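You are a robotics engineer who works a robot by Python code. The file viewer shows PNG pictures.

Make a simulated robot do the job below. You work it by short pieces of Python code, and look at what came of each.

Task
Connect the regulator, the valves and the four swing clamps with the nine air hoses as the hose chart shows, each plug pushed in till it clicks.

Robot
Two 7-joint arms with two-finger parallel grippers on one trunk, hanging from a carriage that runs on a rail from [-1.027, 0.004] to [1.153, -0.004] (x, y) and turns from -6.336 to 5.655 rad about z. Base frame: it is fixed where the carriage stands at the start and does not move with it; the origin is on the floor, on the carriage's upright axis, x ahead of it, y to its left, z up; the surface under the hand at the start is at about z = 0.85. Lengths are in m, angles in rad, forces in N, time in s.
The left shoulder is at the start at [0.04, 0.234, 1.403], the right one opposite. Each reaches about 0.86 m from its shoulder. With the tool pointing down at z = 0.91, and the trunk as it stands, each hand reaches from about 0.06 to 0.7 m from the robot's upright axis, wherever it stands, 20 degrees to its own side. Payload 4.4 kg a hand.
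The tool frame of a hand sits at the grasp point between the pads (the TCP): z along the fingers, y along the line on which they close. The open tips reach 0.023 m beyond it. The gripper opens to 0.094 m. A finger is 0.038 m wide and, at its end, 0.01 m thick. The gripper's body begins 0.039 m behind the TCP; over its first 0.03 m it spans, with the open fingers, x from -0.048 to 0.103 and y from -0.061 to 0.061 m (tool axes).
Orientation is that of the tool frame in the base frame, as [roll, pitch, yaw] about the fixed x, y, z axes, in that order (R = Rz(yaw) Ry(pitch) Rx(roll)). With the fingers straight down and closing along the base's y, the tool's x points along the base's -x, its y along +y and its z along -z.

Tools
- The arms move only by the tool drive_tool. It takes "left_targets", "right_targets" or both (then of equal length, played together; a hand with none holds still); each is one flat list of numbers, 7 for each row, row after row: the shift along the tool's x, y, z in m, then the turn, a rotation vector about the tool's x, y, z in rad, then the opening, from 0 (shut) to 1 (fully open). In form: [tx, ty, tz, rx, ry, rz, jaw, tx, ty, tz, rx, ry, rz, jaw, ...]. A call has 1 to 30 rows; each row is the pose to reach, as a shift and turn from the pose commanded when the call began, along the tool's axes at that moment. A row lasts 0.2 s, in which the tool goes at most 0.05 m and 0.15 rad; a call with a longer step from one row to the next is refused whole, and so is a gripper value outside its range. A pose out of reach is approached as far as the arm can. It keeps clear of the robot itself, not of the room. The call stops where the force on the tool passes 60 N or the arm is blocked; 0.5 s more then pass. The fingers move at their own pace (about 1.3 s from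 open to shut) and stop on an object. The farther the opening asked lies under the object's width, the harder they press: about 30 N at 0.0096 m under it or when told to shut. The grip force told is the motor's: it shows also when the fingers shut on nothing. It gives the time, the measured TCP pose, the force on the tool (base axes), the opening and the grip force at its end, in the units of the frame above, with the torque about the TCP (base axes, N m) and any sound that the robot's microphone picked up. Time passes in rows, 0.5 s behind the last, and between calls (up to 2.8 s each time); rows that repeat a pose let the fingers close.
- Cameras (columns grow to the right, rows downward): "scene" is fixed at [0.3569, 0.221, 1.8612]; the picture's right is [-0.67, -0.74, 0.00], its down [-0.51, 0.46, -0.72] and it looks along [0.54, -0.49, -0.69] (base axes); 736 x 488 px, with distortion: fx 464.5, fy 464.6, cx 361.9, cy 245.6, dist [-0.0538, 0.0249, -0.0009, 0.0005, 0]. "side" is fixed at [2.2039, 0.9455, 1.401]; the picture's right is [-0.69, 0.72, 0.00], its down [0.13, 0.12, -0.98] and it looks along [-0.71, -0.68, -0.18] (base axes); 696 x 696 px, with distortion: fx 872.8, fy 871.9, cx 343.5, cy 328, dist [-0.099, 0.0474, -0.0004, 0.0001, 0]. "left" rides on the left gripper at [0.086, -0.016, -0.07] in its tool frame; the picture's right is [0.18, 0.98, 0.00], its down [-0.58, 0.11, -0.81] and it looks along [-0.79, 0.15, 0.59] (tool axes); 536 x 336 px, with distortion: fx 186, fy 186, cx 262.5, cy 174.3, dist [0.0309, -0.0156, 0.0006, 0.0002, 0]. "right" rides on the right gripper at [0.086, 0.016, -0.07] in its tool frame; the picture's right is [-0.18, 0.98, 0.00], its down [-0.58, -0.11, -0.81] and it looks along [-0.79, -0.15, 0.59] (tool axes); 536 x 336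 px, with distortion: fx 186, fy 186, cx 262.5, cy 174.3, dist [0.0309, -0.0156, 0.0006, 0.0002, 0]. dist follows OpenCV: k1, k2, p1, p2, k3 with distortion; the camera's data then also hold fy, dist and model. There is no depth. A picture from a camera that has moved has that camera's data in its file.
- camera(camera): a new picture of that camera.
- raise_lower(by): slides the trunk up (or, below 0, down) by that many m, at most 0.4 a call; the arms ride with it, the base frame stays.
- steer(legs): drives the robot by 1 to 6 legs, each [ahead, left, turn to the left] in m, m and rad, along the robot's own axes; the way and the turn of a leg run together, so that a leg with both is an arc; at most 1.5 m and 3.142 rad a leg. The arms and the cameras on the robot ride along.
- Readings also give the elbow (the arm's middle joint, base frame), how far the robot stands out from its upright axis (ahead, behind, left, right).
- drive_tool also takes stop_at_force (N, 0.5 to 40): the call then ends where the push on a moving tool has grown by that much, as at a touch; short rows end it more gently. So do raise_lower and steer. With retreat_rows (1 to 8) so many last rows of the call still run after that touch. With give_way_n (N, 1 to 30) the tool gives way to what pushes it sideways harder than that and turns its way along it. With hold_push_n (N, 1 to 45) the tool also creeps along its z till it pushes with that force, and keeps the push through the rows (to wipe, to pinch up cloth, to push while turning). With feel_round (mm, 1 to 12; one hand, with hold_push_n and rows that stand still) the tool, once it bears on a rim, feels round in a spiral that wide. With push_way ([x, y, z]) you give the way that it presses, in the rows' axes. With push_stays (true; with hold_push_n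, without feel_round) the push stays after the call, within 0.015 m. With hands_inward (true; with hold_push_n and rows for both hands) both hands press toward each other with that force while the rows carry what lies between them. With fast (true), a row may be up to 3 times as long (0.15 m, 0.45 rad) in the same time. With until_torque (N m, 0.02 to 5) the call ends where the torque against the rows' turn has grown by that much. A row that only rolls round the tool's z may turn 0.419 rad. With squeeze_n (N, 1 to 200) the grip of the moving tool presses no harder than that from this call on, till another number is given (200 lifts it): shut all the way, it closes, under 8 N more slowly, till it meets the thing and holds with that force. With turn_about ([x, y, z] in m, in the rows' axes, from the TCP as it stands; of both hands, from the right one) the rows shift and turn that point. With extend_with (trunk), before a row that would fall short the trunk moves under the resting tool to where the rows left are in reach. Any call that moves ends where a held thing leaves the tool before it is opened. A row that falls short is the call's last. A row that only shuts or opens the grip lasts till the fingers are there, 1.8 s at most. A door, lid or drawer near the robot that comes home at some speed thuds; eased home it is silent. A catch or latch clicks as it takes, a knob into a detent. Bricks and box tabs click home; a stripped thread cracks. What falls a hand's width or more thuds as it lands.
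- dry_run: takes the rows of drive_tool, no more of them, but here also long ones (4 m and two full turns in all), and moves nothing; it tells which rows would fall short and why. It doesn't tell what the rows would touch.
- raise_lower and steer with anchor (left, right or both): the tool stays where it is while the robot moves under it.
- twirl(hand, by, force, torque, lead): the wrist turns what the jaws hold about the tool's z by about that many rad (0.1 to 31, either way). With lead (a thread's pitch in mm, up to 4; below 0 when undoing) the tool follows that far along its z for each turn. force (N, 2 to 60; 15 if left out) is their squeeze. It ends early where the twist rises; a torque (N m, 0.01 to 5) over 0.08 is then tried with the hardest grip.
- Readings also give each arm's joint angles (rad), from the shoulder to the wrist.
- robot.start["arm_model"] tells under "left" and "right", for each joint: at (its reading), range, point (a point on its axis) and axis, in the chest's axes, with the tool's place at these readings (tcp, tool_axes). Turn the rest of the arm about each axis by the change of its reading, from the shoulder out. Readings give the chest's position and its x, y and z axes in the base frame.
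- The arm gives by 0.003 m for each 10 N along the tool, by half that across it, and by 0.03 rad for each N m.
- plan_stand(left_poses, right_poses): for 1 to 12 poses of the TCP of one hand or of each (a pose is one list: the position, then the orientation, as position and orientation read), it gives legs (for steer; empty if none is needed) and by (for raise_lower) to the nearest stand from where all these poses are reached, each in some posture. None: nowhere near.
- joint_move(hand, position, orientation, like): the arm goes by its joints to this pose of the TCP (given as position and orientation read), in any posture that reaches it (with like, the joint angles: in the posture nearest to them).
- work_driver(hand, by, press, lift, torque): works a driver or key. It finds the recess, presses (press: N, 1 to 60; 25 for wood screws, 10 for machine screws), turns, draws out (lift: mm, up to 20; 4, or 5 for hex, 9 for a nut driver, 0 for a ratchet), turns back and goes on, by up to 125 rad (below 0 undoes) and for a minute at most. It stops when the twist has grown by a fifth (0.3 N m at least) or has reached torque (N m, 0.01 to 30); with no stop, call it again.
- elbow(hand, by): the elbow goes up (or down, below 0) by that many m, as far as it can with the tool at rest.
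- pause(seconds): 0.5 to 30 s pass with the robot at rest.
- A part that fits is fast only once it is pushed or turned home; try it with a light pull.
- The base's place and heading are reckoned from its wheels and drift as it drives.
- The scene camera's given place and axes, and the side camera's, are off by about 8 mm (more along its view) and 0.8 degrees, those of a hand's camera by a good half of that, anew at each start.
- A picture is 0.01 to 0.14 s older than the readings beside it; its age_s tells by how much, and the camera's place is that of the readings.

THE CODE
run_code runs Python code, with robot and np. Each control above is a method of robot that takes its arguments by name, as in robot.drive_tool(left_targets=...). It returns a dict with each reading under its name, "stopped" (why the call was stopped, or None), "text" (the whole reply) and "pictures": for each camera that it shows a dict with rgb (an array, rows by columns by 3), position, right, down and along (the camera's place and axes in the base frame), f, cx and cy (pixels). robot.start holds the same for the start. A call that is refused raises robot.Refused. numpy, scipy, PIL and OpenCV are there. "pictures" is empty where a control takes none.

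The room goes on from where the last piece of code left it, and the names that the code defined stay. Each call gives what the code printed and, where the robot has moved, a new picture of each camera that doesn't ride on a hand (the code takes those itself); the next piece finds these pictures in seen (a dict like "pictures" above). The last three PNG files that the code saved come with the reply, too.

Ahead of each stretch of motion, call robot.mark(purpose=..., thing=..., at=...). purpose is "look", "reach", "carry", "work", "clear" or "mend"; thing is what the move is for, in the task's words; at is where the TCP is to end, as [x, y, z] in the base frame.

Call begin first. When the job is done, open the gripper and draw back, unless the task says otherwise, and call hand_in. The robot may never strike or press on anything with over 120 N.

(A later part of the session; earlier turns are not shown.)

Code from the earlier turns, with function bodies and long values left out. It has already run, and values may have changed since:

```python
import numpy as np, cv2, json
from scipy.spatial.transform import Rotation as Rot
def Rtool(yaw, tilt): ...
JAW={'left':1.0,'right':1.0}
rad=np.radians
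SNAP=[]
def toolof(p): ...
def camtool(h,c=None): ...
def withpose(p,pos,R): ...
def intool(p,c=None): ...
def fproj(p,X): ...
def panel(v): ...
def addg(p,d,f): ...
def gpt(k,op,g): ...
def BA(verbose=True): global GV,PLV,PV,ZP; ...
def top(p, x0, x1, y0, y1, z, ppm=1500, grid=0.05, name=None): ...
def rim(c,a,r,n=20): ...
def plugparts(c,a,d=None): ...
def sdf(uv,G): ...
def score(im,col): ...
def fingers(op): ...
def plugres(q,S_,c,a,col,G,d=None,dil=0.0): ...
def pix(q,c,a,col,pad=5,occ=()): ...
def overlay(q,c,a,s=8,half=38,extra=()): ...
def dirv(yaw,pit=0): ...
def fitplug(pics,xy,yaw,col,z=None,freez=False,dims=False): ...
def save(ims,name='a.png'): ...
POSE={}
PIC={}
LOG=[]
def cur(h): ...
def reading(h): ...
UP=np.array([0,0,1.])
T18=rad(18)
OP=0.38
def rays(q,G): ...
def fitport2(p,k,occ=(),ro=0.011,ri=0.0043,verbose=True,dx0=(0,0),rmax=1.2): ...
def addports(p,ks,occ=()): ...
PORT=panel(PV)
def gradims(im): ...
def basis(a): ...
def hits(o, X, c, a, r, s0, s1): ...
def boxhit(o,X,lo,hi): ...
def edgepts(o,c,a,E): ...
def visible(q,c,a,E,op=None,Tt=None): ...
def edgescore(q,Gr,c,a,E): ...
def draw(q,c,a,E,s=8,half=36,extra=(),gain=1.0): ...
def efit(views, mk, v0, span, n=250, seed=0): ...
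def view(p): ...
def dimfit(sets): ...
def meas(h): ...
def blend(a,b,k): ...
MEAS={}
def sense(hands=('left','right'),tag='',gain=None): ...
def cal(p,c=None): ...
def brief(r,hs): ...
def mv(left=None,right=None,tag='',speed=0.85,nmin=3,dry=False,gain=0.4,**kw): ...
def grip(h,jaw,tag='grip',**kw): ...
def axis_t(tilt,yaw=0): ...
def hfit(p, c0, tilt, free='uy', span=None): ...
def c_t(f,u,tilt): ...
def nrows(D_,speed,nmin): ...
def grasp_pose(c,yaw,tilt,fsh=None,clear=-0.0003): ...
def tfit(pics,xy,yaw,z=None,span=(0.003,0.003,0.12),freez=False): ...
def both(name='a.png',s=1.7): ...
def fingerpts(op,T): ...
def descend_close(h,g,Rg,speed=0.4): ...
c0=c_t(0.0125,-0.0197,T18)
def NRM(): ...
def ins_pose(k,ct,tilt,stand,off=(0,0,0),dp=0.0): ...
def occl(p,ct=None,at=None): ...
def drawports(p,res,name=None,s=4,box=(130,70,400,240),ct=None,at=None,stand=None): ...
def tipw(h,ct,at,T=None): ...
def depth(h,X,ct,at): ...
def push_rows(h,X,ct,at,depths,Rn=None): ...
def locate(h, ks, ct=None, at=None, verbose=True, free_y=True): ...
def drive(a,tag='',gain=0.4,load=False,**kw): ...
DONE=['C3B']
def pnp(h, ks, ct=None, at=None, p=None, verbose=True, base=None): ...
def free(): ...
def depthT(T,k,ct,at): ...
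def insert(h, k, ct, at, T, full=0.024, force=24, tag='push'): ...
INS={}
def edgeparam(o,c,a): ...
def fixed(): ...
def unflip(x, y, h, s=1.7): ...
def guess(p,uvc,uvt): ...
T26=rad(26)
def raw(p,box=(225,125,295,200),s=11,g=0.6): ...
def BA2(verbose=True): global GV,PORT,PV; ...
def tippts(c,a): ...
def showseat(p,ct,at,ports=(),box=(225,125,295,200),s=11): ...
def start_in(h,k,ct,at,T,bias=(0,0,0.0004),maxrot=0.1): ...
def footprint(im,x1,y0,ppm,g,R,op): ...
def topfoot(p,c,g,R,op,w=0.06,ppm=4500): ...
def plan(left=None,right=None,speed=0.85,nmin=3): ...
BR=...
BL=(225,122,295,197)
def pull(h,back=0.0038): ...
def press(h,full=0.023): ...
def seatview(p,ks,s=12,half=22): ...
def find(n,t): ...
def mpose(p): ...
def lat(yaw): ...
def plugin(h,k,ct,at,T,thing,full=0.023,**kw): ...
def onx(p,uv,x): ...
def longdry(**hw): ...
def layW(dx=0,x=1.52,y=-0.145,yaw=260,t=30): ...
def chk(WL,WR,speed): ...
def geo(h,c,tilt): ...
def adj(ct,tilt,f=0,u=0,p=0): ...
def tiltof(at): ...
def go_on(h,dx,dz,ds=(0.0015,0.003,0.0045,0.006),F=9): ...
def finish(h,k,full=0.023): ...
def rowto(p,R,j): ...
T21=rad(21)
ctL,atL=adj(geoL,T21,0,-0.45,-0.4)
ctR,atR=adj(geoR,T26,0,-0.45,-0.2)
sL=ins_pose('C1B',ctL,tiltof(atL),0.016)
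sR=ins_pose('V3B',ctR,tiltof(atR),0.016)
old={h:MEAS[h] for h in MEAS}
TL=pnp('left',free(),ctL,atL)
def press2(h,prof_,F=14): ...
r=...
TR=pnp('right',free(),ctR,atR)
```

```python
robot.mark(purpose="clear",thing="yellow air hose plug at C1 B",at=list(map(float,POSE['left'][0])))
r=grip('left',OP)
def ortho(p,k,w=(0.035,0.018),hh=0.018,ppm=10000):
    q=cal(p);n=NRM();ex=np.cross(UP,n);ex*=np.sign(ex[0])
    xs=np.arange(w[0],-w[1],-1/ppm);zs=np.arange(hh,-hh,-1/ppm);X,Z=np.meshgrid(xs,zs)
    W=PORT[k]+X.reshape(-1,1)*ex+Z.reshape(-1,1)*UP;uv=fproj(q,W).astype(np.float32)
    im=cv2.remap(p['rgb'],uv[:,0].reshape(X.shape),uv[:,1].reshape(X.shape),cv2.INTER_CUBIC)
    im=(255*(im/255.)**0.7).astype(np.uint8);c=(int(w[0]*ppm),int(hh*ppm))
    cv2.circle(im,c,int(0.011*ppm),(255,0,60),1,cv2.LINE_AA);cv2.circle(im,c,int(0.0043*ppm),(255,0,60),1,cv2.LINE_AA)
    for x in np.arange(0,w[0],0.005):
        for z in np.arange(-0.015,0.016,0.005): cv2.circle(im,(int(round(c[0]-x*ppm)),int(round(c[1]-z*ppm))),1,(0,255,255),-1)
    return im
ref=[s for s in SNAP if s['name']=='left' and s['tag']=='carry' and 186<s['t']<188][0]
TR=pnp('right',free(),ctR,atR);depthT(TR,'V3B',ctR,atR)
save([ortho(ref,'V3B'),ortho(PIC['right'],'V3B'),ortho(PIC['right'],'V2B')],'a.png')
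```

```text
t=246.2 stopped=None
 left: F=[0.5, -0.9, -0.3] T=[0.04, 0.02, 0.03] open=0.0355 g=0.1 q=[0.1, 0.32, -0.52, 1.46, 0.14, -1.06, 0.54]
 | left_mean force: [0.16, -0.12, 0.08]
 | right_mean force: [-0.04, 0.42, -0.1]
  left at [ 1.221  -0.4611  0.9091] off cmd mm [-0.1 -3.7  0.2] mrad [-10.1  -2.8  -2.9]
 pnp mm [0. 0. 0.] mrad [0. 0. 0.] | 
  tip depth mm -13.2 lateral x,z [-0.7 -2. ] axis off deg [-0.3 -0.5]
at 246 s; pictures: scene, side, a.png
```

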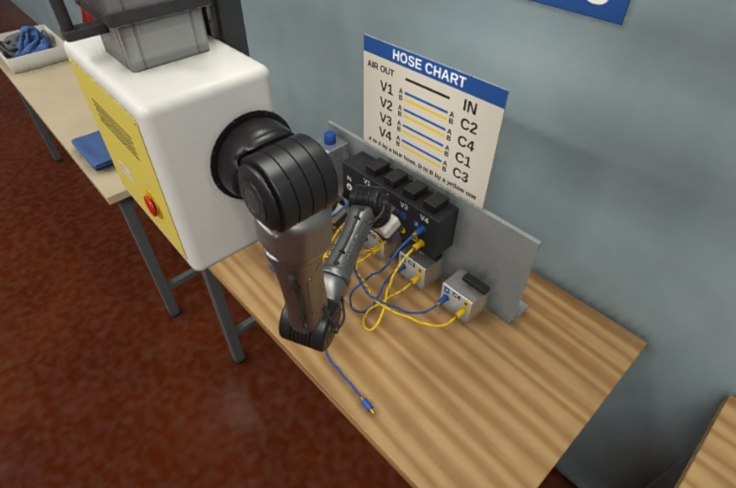

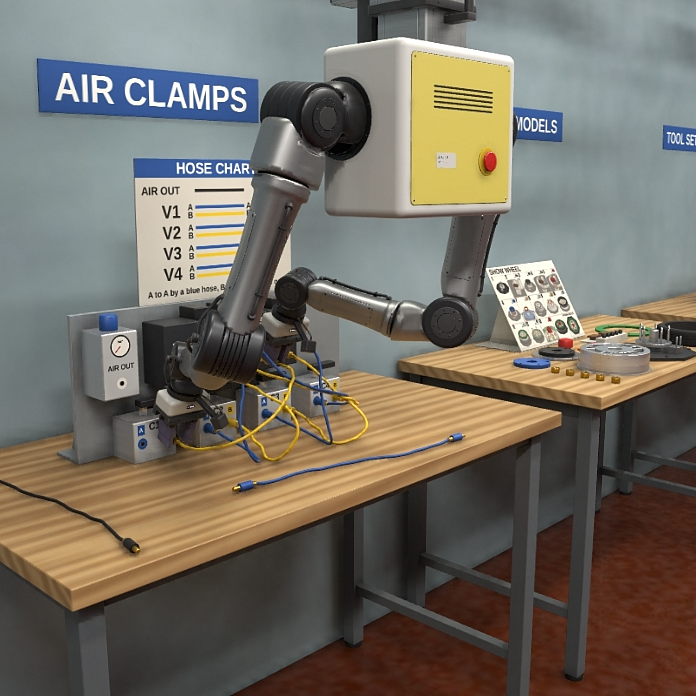

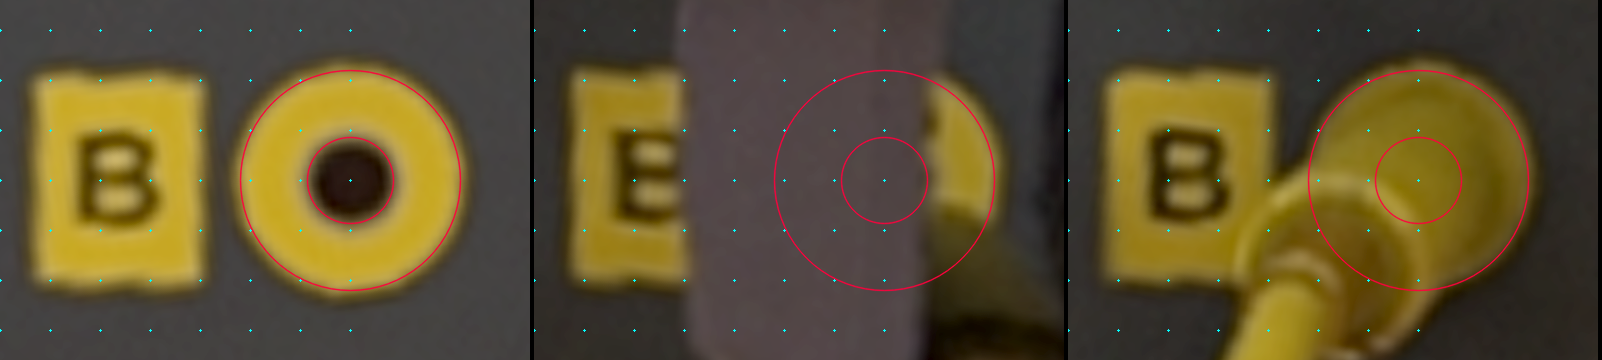

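```python
def press(h,full=0.023):
    I=INS[h];p0,R0=POSE[h];tip=I['ct']+I['at']*0.027;rows=[];d0=(p0+R0@tip-PORT[I['k']])@NRM()
    comp=float(np.interp(PORT[I['k']][2],[0.8885,1.019,1.069],[0.21,0.12,0.06]))
    for d in list(np.arange(d0+0.004,full-0.001,0.004))+[full]:
        p=PORT[I['k']]+NRM()*d+UP*(0.0003+comp*max(0,d-0.007))-I['Rn']@tip;rows+=list(R0.T@(p-p0))+list(Rot.from_matrix(R0.T@I['Rn']).as_rotvec())+[JAW[h]]
    r=drive({h+'_targets':[float(x) for x in rows]},'push',load=True,stop_at_force=30)
    I['dseat']=depthT(pnp(h,free(),I['ct'],I['at'],verbose=False),I['k'],I['ct'],I['at']);return r
TR=(TR[0]+np.array([0.0003,0,-0.0003]),TR[1])
ok=plugin('right','V3B',ctR,atR,TR,"yellow air hose plug into V3 B",bias=(0,0,0.0004))
both()
save([showseat(PIC['right'],ctR,atR,['V3B'],box=BR,s=9),raw(PIC['right'],BR,9)],'b.png')
```

```text
t=248.1 stopped=None
 right: F=[0.4, 3.2, 1.1] T=[0.05, -0.02, -0.02] open=0.0146 g=29.5 q=[0.06, -0.09, -0.48, 1.74, -0.26, -1.42, 0.44]
  right at [ 0.9752 -0.4512  1.0402] off cmd mm [-0.1  1.8  0.1] mrad [-1.8 -0.7  4. ]
  tip depth mm 3.3 lateral x,z [0.  0.5] axis off deg [0.2 0.1]
t=249.6 stopped=None
 right: F=[-1.8, 18.7, 1.5] T=[0.34, 0.07, -0.06] open=0.0146 g=29.8 q=[0.09, -0.11, -0.47, 1.7, -0.24, -1.43, 0.43]
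 | heard: snap
  right at [ 0.9762 -0.4611  1.0407] off cmd mm [ 0.9  9.9 -1.3] mrad [15.4  3.7  4.1]
  tip depth mm 12.8 lateral x,z [0.9 0.3] axis off deg [ 0.2 -0.9]
t=250.6 stopped=None
 right: F=[-0.2, -8.1, -2.4] T=[-0.11, -0.01, -0.01] open=0.0146 g=29.9 q=[0.07, -0.1, -0.47, 1.72, -0.26, -1.4, 0.44]
 | left_mean force: [-0.49, 0.01, -0.25]
 | right_mean force: [-0.05, -8.38, -2.19]
  right at [ 0.9755 -0.4601  1.0405] off cmd mm [ 0.2 -3.1  0.7] mrad [-12.8   0.4   3. ]
  tip depth mm 12.4 lateral x,z [0.3 1.3] axis off deg [0.2 0.7]
HOLDS
at 251 s; pictures: scene, side, a.png, b.png
```

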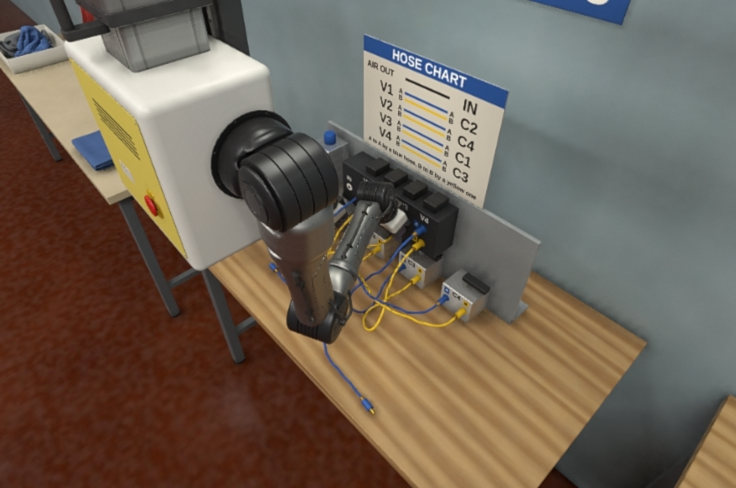

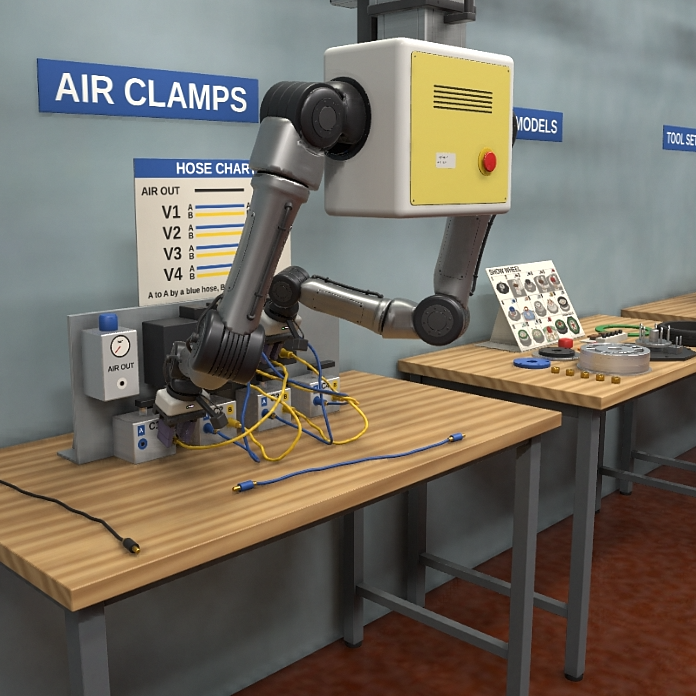

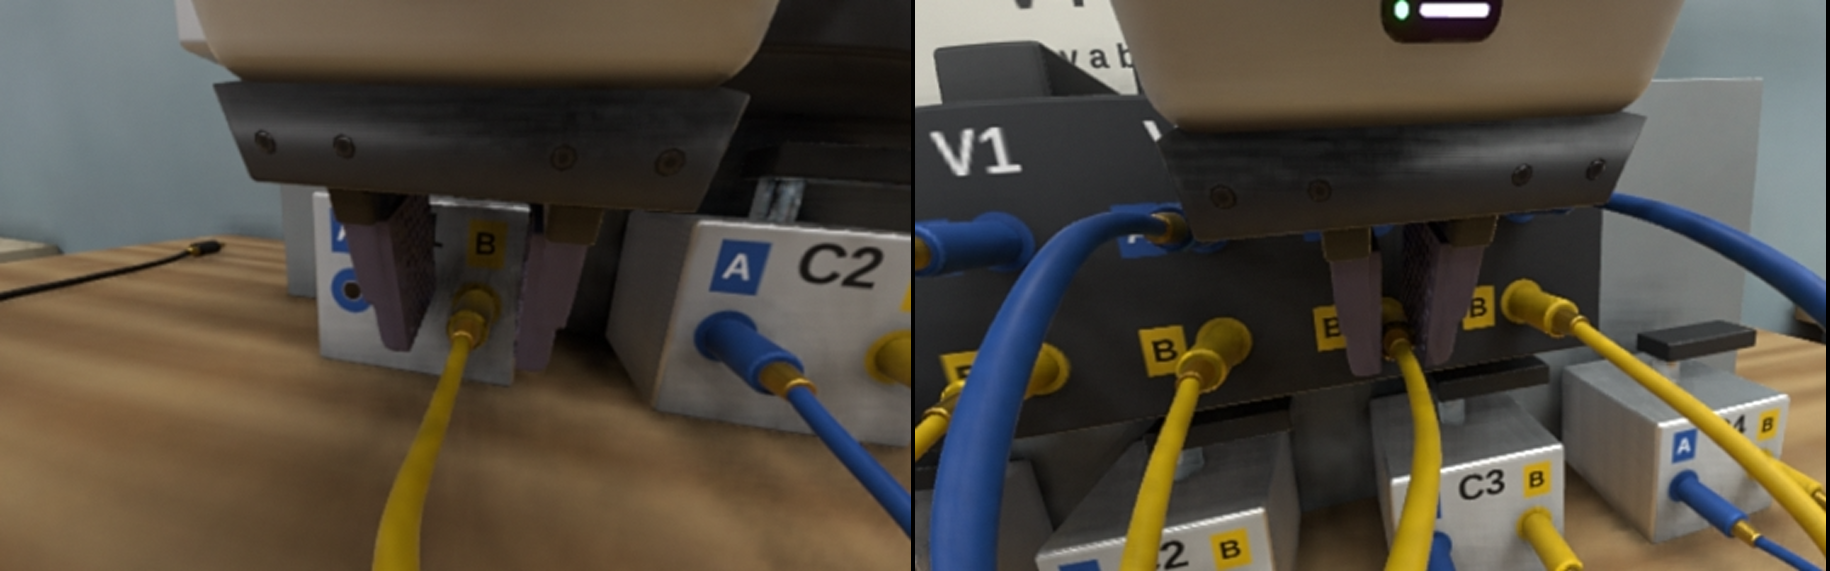

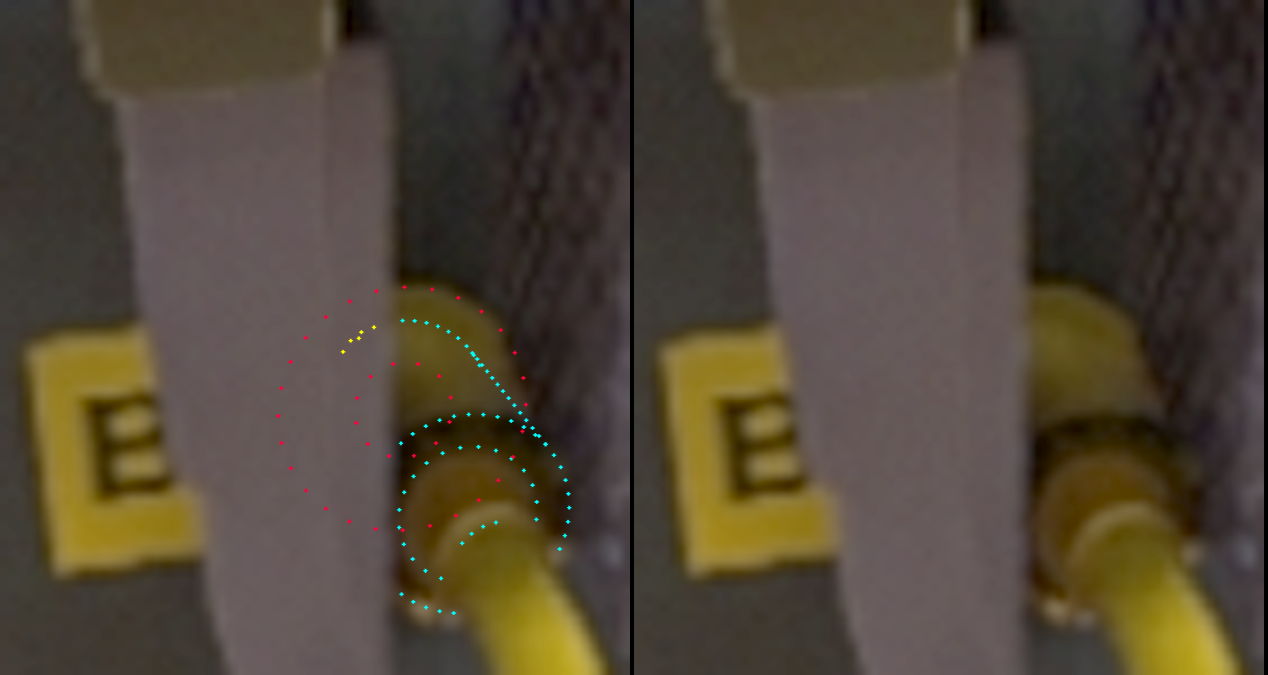

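```python
T20=rad(20.5)
gL,RgL=grasp_pose((1.2366,-0.2249),rad(-9),T20,fsh=0.0255)
gR,RgR=grasp_pose((0.728,-0.1321),rad(174),T18,fsh=0.0252)
pL,RL=POSE['left'];pR,RR_=POSE['right']
JAW['right']=OP;DELAY={'right':1}
WL=[(pL+np.array([0,0.018,0.045]),RL),((1.235,-0.385,1.02),Rtool(rad(-82),T21)),((1.245,-0.285,1.03),Rtool(rad(-45),T20)),((1.229,-0.228,0.975),Rtool(rad(-13),T20)),(gL+UP*0.045,RgL)]
WR=[(pR+np.array([0,0.025,0.04]),RR_),((0.95,-0.375,1.13),Rtool(rad(260),T26)),((0.83,-0.265,1.09),Rtool(rad(220),rad(22))),((0.75,-0.15,0.99),Rtool(rad(180),T18)),(gR+UP*0.045,RgR)]
sp={'left':0.7,'right':0.85}
r=mv(left=WL,right=WR,speed=sp,dry=True)
if 'every row is in reach' in r['text']:
    robot.mark(purpose="reach",thing="blue air hose for V3 A - C1 A",at=list(map(float,gL)))
    r=mv(left=WL,right=WR,speed=sp,tag='pre',gain=0.7);DELAY={}
    preL,preR=PIC['left'],PIC['right']
    both()
```

```text
22 rows: every row is in reach
t=256.3 stopped=None
 left: F=[-0.2, -0.7, -0.3] T=[0.01, 0.0, 0.01] open=0.0355 g=0.1 q=[-0.48, -0.01, -0.23, 1.88, -0.48, -1.46, 1.68]
 right: F=[1.6, 0.1, 0.1] T=[0.0, 0.04, -0.01] open=0.0355 g=0.0 q=[-0.67, -0.14, 0.09, 1.98, -0.38, -1.3, 1.6]
  left at [ 1.2254 -0.2213  0.9233] off cmd mm [1.1 1.6 0.7] mrad [ 3.7 -2.7 -9.5]
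  right at [ 0.7396 -0.1337  0.9199] off cmd mm [-0.5 -0.4 -2.3] mrad [-5.3  0.2  4.2]
at 256 s; pictures: scene, side, a.png
```

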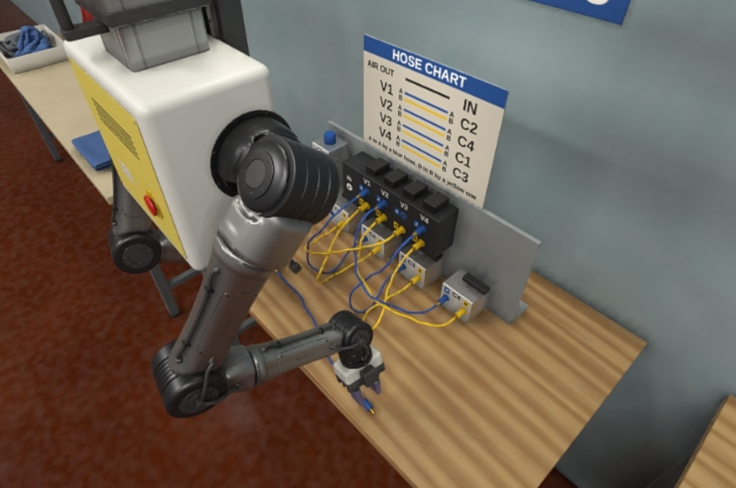

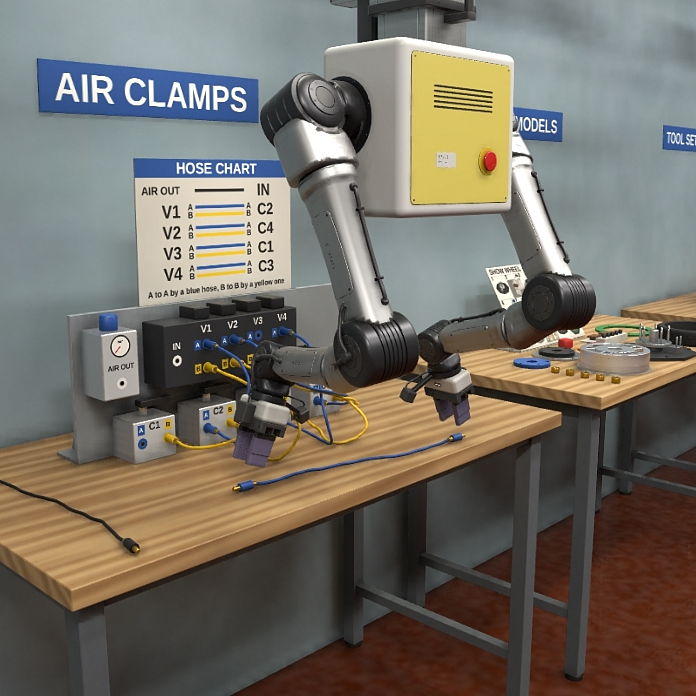

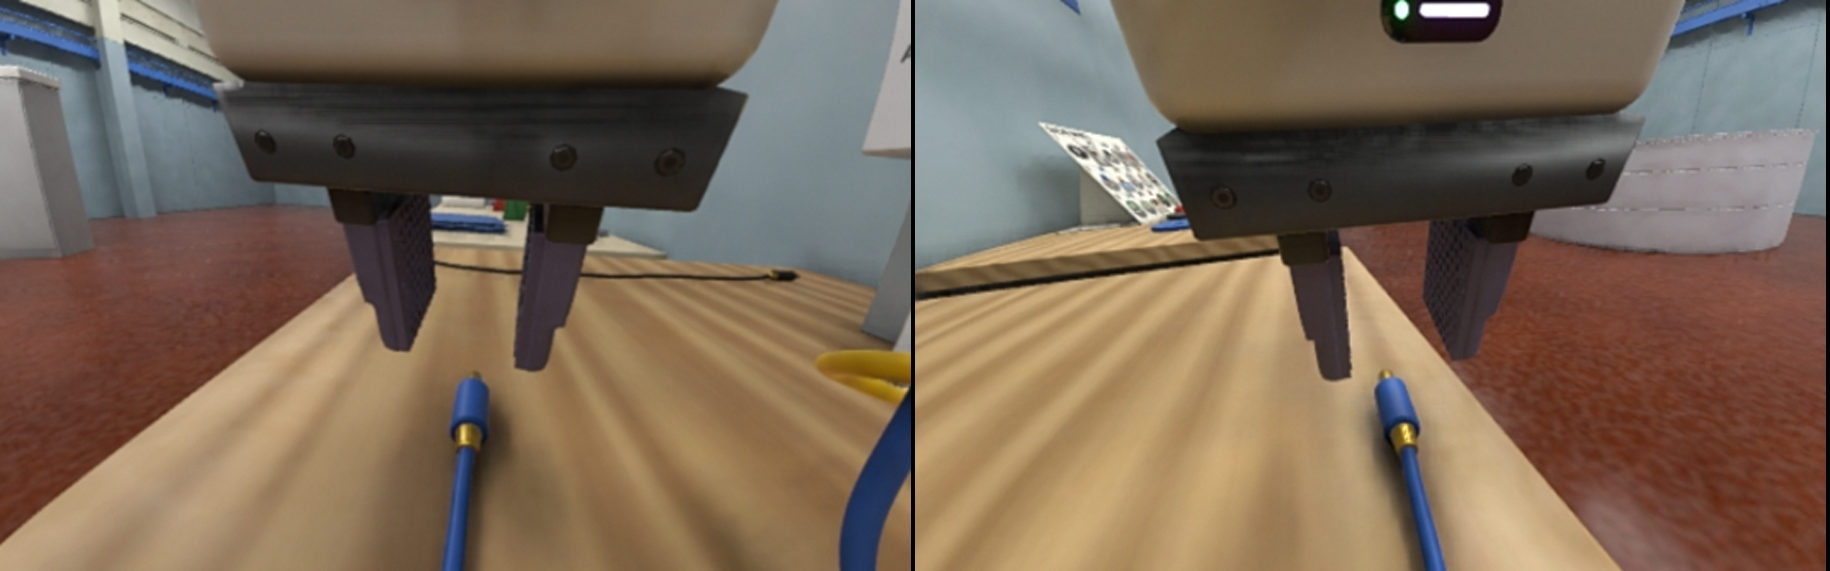

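```python
cL,yL,iL=tfit([preL],(1.2366,-0.2249),rad(-9),span=(0.005,0.005,0.2))
cR,yR,iR=tfit([preR],(0.728,-0.1321),rad(174),span=(0.005,0.005,0.2))
save([iL[0],iR[0]],'b.png')
```

```text
plug [ 1.2368 -0.2266  0.8577] yaw -3.3 score 0.642
plug [ 0.7306 -0.1323  0.8577] yaw 172.5 score 0.675
at 256 s; pictures: b.png
```

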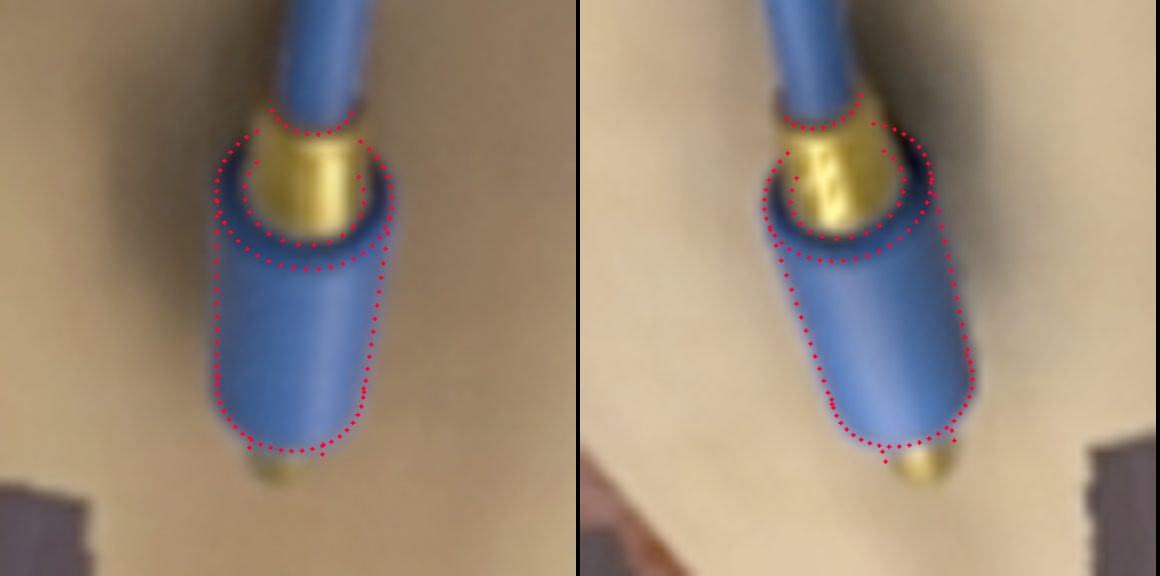

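```python
gL,RgL=grasp_pose(cL,yL-rad(1.5),T20,fsh=0.0245,clear=-0.0006);gR,RgR=grasp_pose(cR,yR,T18,fsh=0.0249,clear=-0.0006)
robot.mark(purpose="reach",thing="blue air hose for V3 A - C1 A",at=list(map(float,gL)))
CLOSE={'left','right'}
r=mv(left=[(gL,RgL)],right=[(gR,RgR)],speed=0.4,tag='grip',gain=0.4);CLOSE=set()
gripL,gripR=PIC['left'],PIC['right']
geoL,geoR=geo('left',cL,T20),geo('right',cR,T18);print(geoL,geoR,c0)
hL=hfit(gripL,geoL,T20,'up',span=dict(u=0.001,p=0.04));hR=hfit(gripR,geoR,T18,'up',span=dict(u=0.001,p=0.04))
save([showseat(gripL,geoL,axis_t(T20),box=BL,s=6),showseat(gripL,hL[0],hL[1],box=BL,s=6),showseat(gripR,geoR,axis_t(T18),box=BR,s=6),showseat(gripR,hR[0],hR[1],box=BR,s=6)],'b.png')
```

```text
t=258.1 stopped=None
 left: F=[-0.4, -0.5, 0.5] T=[-0.01, 0.02, 0.0] open=0.0145 g=29.7 q=[-0.43, -0.05, -0.18, 1.71, -0.49, -1.36, 1.78]
 right: F=[0.8, 2.0, 3.8] T=[0.05, -0.07, -0.01] open=0.0146 g=30.2 q=[-0.62, -0.14, 0.1, 1.82, -0.39, -1.21, 1.66]
  left at [ 1.2256 -0.2243  0.8771] off cmd mm [ 0.2  1.3 -0.2] mrad [1.6 0.2 2.8]
  right at [ 0.742  -0.1327  0.8766] off cmd mm [-0.3  1.1 -0.2] mrad [-0.4 -4.3  2.2]
[-0.0039 -0.0008  0.0223] [-0.0053 -0.0001  0.0217] [-0.0058  0.      0.0226]
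 in hand {'u': -0.19, 'p': -0.27} score 0.509
 in hand {'u': -0.53, 'p': -0.22} score 0.615
at 258 s; pictures: scene, side, b.png
```

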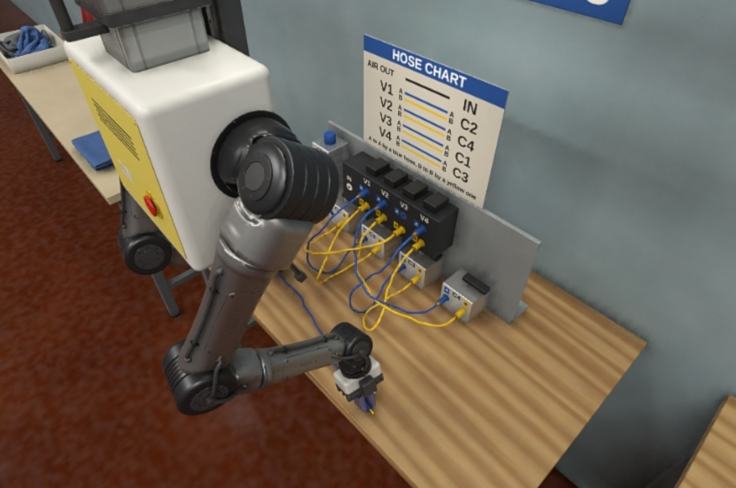

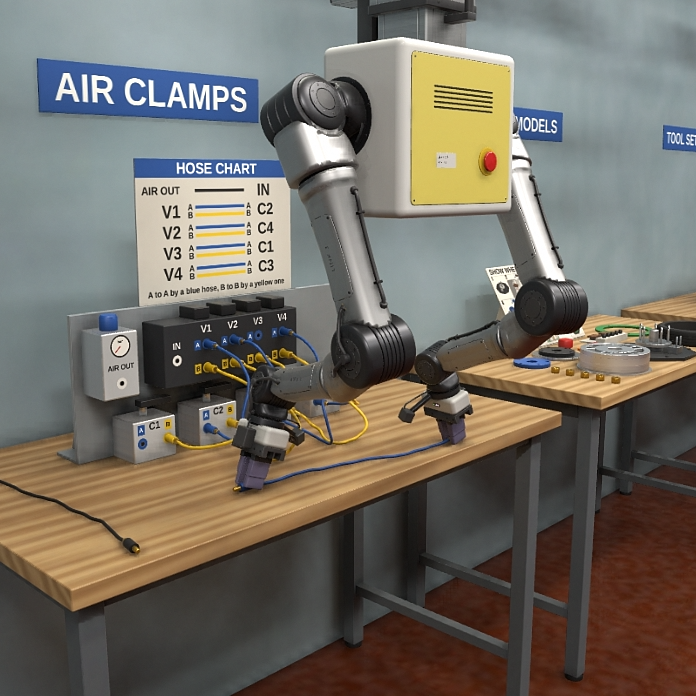

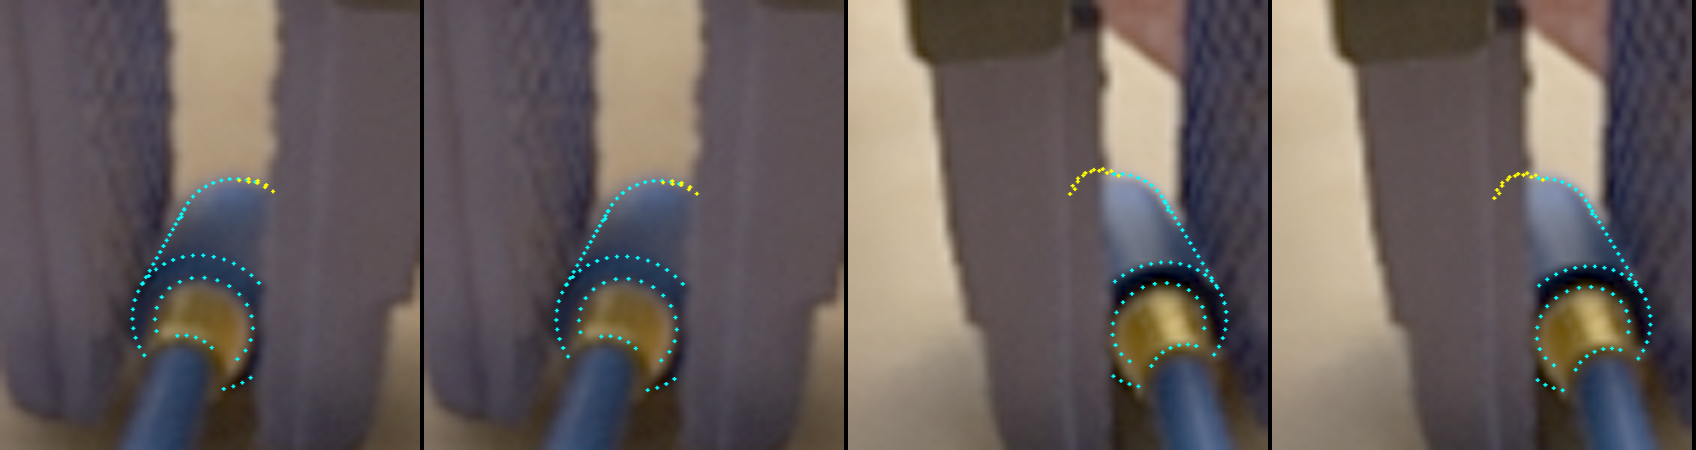

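```python
ctL,atL=adj(geoL,T20,0,-0.4,0.9);ctR,atR=adj(geoR,T18,0,-0.45,0.4)
sL=ins_pose('C1A',ctL,tiltof(atL),0.016);sR=ins_pose('V3A',ctR,tiltof(atR),0.016)
pL,RL=POSE['left'];pR,RR_=POSE['right']
WL=[(pL+np.array([-0.003,0.002,0.05]),RL),((1.245,-0.255,1.06),Rtool(rad(-25),T20)),((1.272,-0.35,1.125),Rtool(rad(-70),T20)),((1.279,-0.41,1.07),Rtool(rad(-89),T20)),(sL[0]+np.array([0,0.006,0.035]),sL[1]),sL]
WR=[(pR+np.array([0.015,-0.006,0.055]),RR_),((0.815,-0.235,1.06),Rtool(rad(202),T18)),((0.90,-0.345,1.14),Rtool(rad(245),T18)),((0.968,-0.408,1.135),Rtool(rad(268),T18)),(sR[0]+np.array([0,0.006,0.014]),sR[1]),sR]
sp={'left':0.75,'right':0.8}
chk(WL,WR,sp);r=mv(left=WL,right=WR,speed=sp,dry=True)
```

```text
([1.24, -0.23, 0.87], [0.73, -0.13, 0.87], 0.511)
([1.23, -0.22, 0.91], [0.74, -0.14, 0.91], 0.497)
([1.24, -0.23, 0.96], [0.77, -0.16, 0.97], 0.479)
([1.25, -0.25, 1.03], [0.79, -0.21, 1.01], 0.467)
([1.26, -0.28, 1.06], [0.81, -0.25, 1.05], 0.451)
([1.27, -0.3, 1.08], [0.84, -0.29, 1.08], 0.431)
([1.27, -0.33, 1.1], [0.86, -0.32, 1.11], 0.408)
([1.28, -0.36, 1.1], [0.9, -0.36, 1.12], 0.381)
([1.28, -0.4, 1.08], [0.93, -0.39, 1.12], 0.347)
([1.28, -0.43, 1.02], [0.97, -0.42, 1.12], 0.328)
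([1.28, -0.44, 0.96], [0.98, -0.44, 1.09], 0.33)
([1.28, -0.44, 0.92], [0.98, -0.45, 1.07], 0.34)
([1.28, -0.45, 0.89], [0.98, -0.45, 1.07], 0.351)
([1.28, -0.45, 0.89], [0.98, -0.45, 1.07], 0.354)
26 rows: every row is in reach
at 258 s; pictures: scene, side
```

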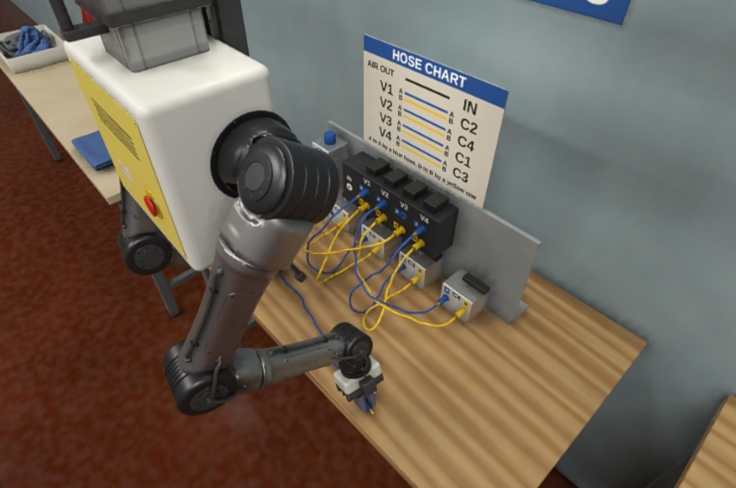

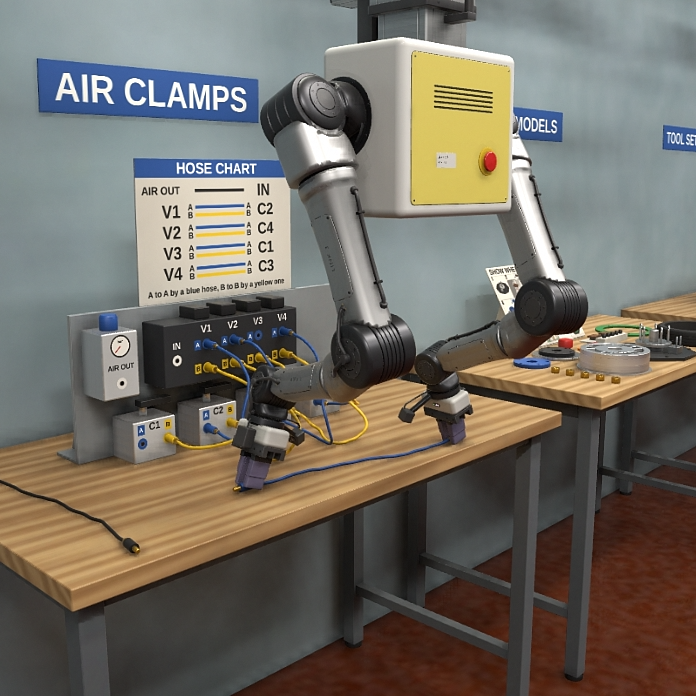

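```python
robot.mark(purpose="carry",thing="blue air hose V3 A - C1 A",at=list(map(float,sL[0])))
r=mv(left=WL,right=WR,speed=sp,tag='carry',gain=0.7)
both()
TL=pnp('left',free(),ctL,atL);depthT(TL,'C1A',ctL,atL)
TR=pnp('right',free(),ctR,atR);depthT(TR,'V3A',ctR,atR)
save([showseat(PIC['left'],ctL,atL,['C1A'],box=BL,s=9),showseat(PIC['right'],ctR,atR,['V3A'],box=BR,s=9)],'b.png')
```

```text
t=263.8 stopped=None
 left: F=[-0.1, 0.9, 0.7] T=[0.03, -0.02, 0.0] open=0.0145 g=30.2 q=[-0.0, 0.36, -0.36, 1.52, 0.22, -1.07, 0.38]
 right: F=[0.6, -0.2, -0.3] T=[-0.03, -0.01, -0.02] open=0.0146 g=30.1 q=[0.1, -0.13, -0.47, 1.85, -0.2, -1.72, 0.4]
  left at [ 1.2812 -0.4362  0.9084] off cmd mm [ 0.2  0.2 -0.2] mrad [-3.8 -2.9 -1. ]
  right at [ 0.9741 -0.4363  1.0885] off cmd mm [-1.4 -1.4  0.1] mrad [-1.7  0.2 -3. ]
 pnp mm [ 0.39  0.08 -0.15] mrad [ 0.1 -0.   0.1] | C1A:[ 0.4 -0.1]
  tip depth mm -16.2 lateral x,z [ 0.6 -0.2] axis off deg [-0.1  0.2]
 pnp mm [0.2  0.1  0.26] mrad [-0.1 -0.4  0.2] | IN:[0. 0.]
  tip depth mm -14.7 lateral x,z [-1.3  0.4] axis off deg [-0.2  0.1]
at 264 s; pictures: scene, side, a.png, b.png
```

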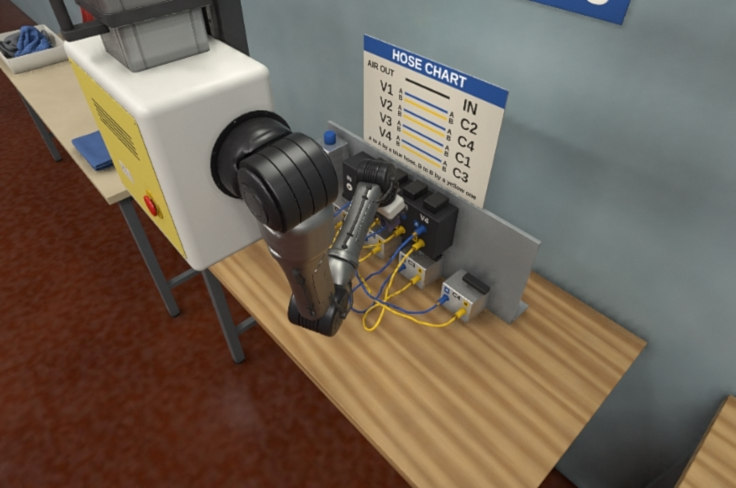

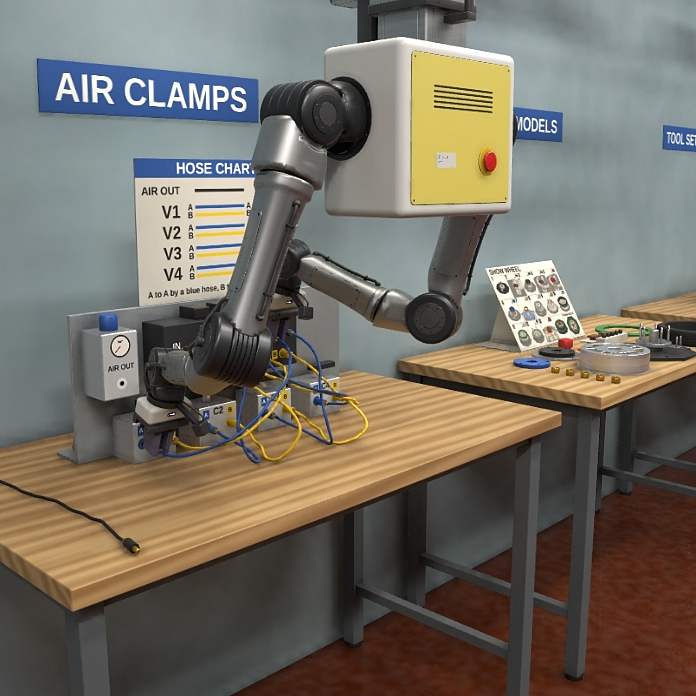

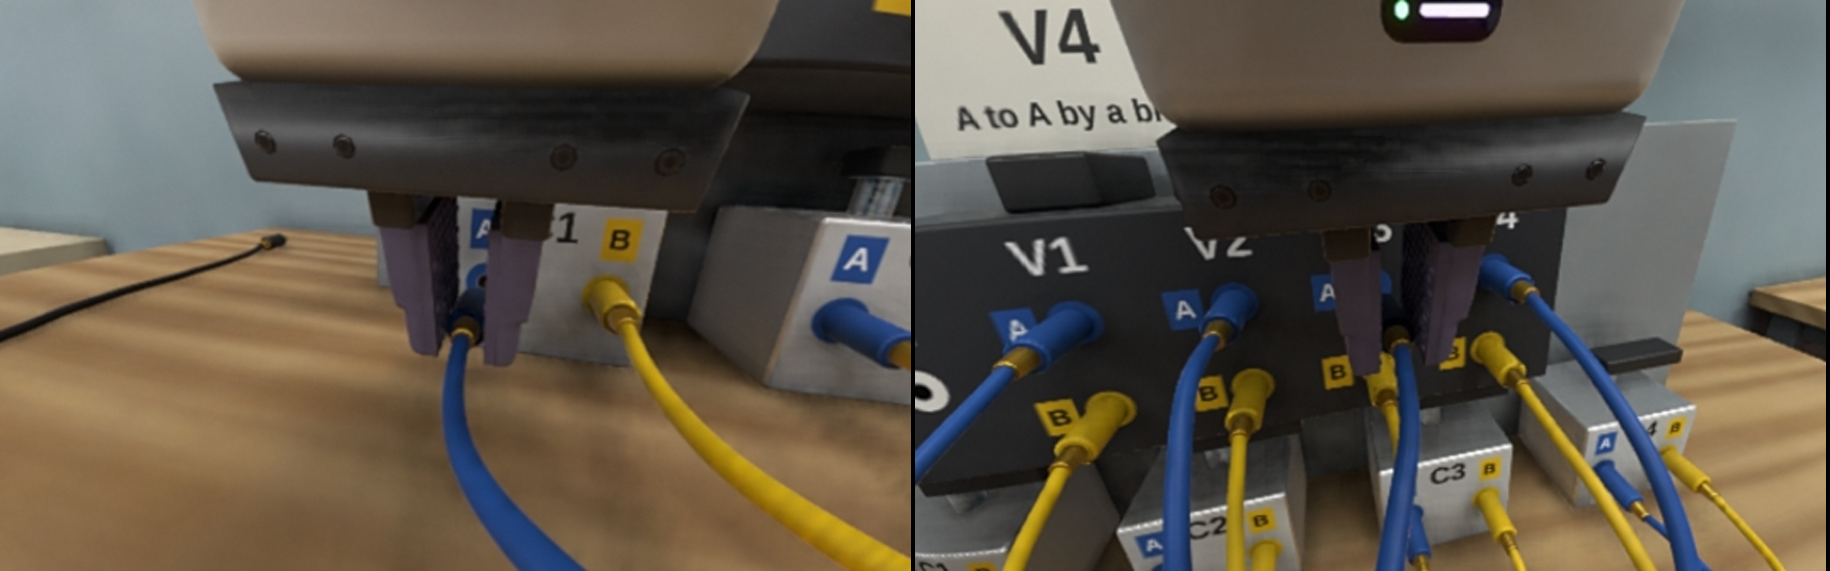

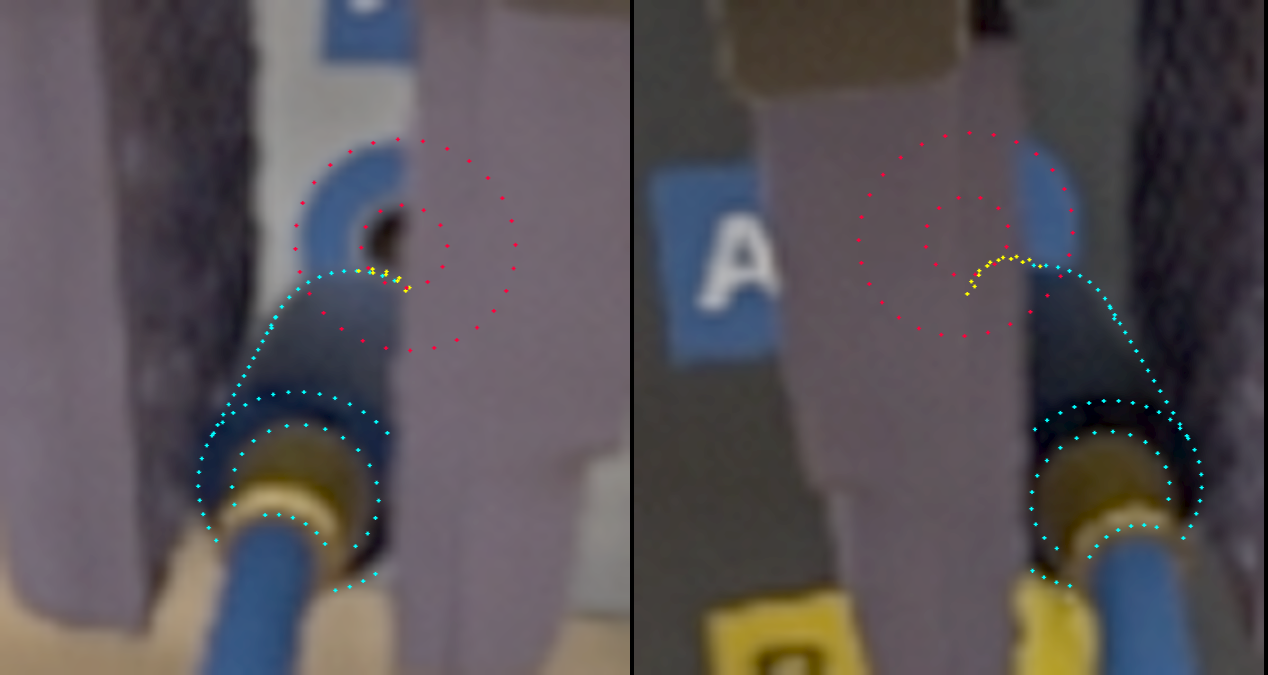

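```python
ref2=[s for s in SNAP if s['name']=='left' and s['tag']=='carry' and 211<s['t']<212.5][0]
save([ortho(ref2,'V3A'),ortho(PIC['right'],'V3A'),ortho(PIC['right'],'V2A')],'a.png')
save([ortho(PIC['left'],'C1A',w=(0.018,0.018),hh=0.036),ortho(PIC['left'],'C1B',w=(0.018,0.018),hh=0.036)],'b.png')
```

```text
at 264 s; pictures: a.png, b.png
```

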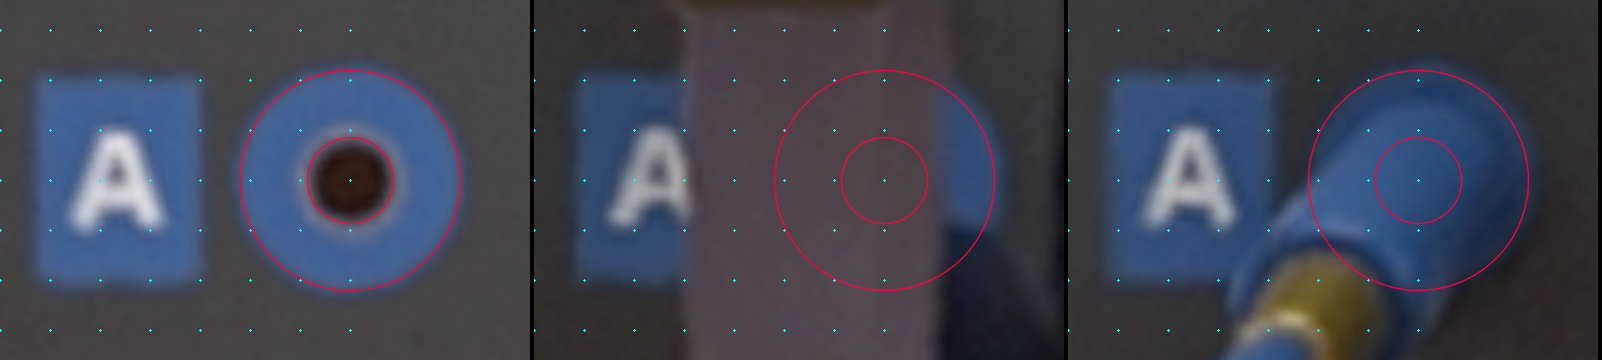

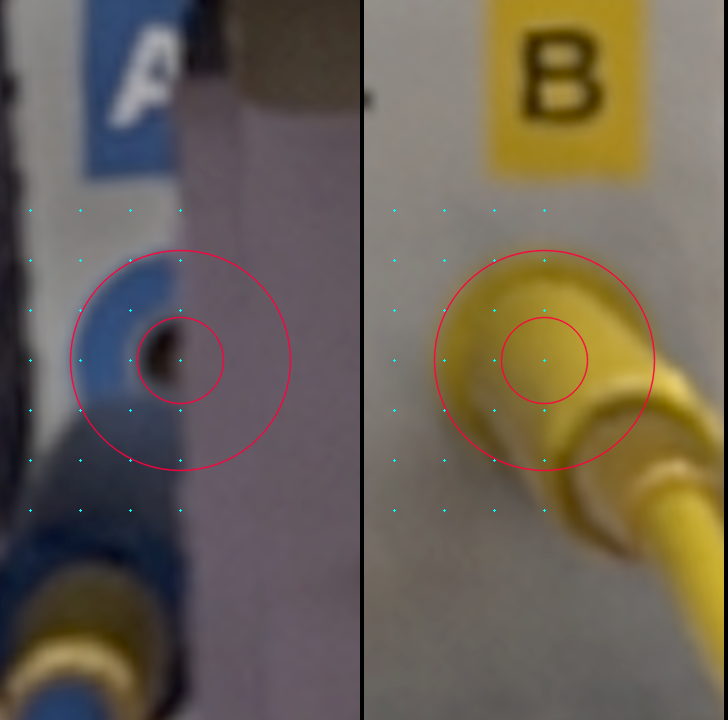

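```python
TL=(TL[0]+np.array([0.0003,0,0.0001]),TL[1])
ok=plugin('left','C1A',ctL,atL,TL,"blue air hose plug into C1 A",full=0.024,bias=(0,0,0.0005))
im=showseat(PIC['left'],ctL,atL,['C1A'],box=BL,s=9)
if ok:
    robot.mark(purpose="clear",thing="blue air hose plug at C1 A",at=list(map(float,POSE['left'][0])))
    r=grip('left',OP)
both()
TR=pnp('right',free(),ctR,atR);depthT(TR,'V3A',ctR,atR)
save([im,showseat(PIC['right'],ctR,atR,['V3A'],box=BR,s=9)],'b.png')
save([ortho(ref2,'V3A'),ortho(PIC['right'],'V3A'),ortho(PIC['right'],'V2A')],'c.png')
```

```text
t=265.8 stopped=None
 left: F=[-0.7, 2.5, 2.4] T=[0.04, 0.01, 0.02] open=0.0145 g=29.8 q=[0.06, 0.35, -0.36, 1.46, 0.23, -1.08, 0.36]
  left at [ 1.2805 -0.4572  0.9099] off cmd mm [-0.3  0.3  0.9] mrad [-0.8 -0.8 -1.6]
  tip depth mm 4.8 lateral x,z [-0.4  1.4] axis off deg [-0.1  0. ]
t=267.3 stopped=None
 left: F=[-0.2, 19.9, 3.1] T=[0.3, 0.05, -0.06] open=0.0144 g=29.6 q=[0.09, 0.34, -0.37, 1.42, 0.24, -1.09, 0.34]
 | heard: snap
  left at [ 1.2802 -0.4659  0.9099] off cmd mm [-0.5 10.6 -2.5] mrad [18.7 -0.6  0.2]
  tip depth mm 13.0 lateral x,z [-0.6  0.7] axis off deg [ 0.  -1.1]
t=268.6 stopped=None
 left: F=[0.7, -4.4, -3.0] T=[0.07, 0.01, 0.02] open=0.0144 g=30.3 q=[0.08, 0.34, -0.36, 1.44, 0.23, -1.07, 0.35]
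 | left_mean force: [0.27, -4.02, -2.53]
 | right_mean force: [0.88, -0.08, -0.42]
  left at [ 1.2818 -0.4651  0.9096] off cmd mm [ 0.9 -3.4  1. ] mrad [-2.  -2.5  1.2]
  tip depth mm 12.6 lateral x,z [1.1 1.1] axis off deg [0.1 0.1]
HOLDS
t=270.4 stopped=None
 left: F=[-0.3, 0.1, 0.1] T=[0.0, 0.0, 0.0] open=0.0356 g=0.0 q=[0.08, 0.34, -0.36, 1.44, 0.23, -1.07, 0.35]
 | left_mean force: [-0.15, 0.18, 0.15]
 | right_mean force: [0.22, -0.23, -0.5]
  left at [ 1.2818 -0.4651  0.9096] off cmd mm [ 0.9 -3.4  1. ] mrad [-0.3 -1.3  0.5]
 pnp mm [ 0.03 -0.04  0.14] mrad [-0.1 -0.2 -0. ] | IN:[0. 0.]
  tip depth mm -14.3 lateral x,z [-0.7  0.1] axis off deg [-0.2  0. ]
at 271 s; pictures: scene, side, a.png, b.png, c.png
```

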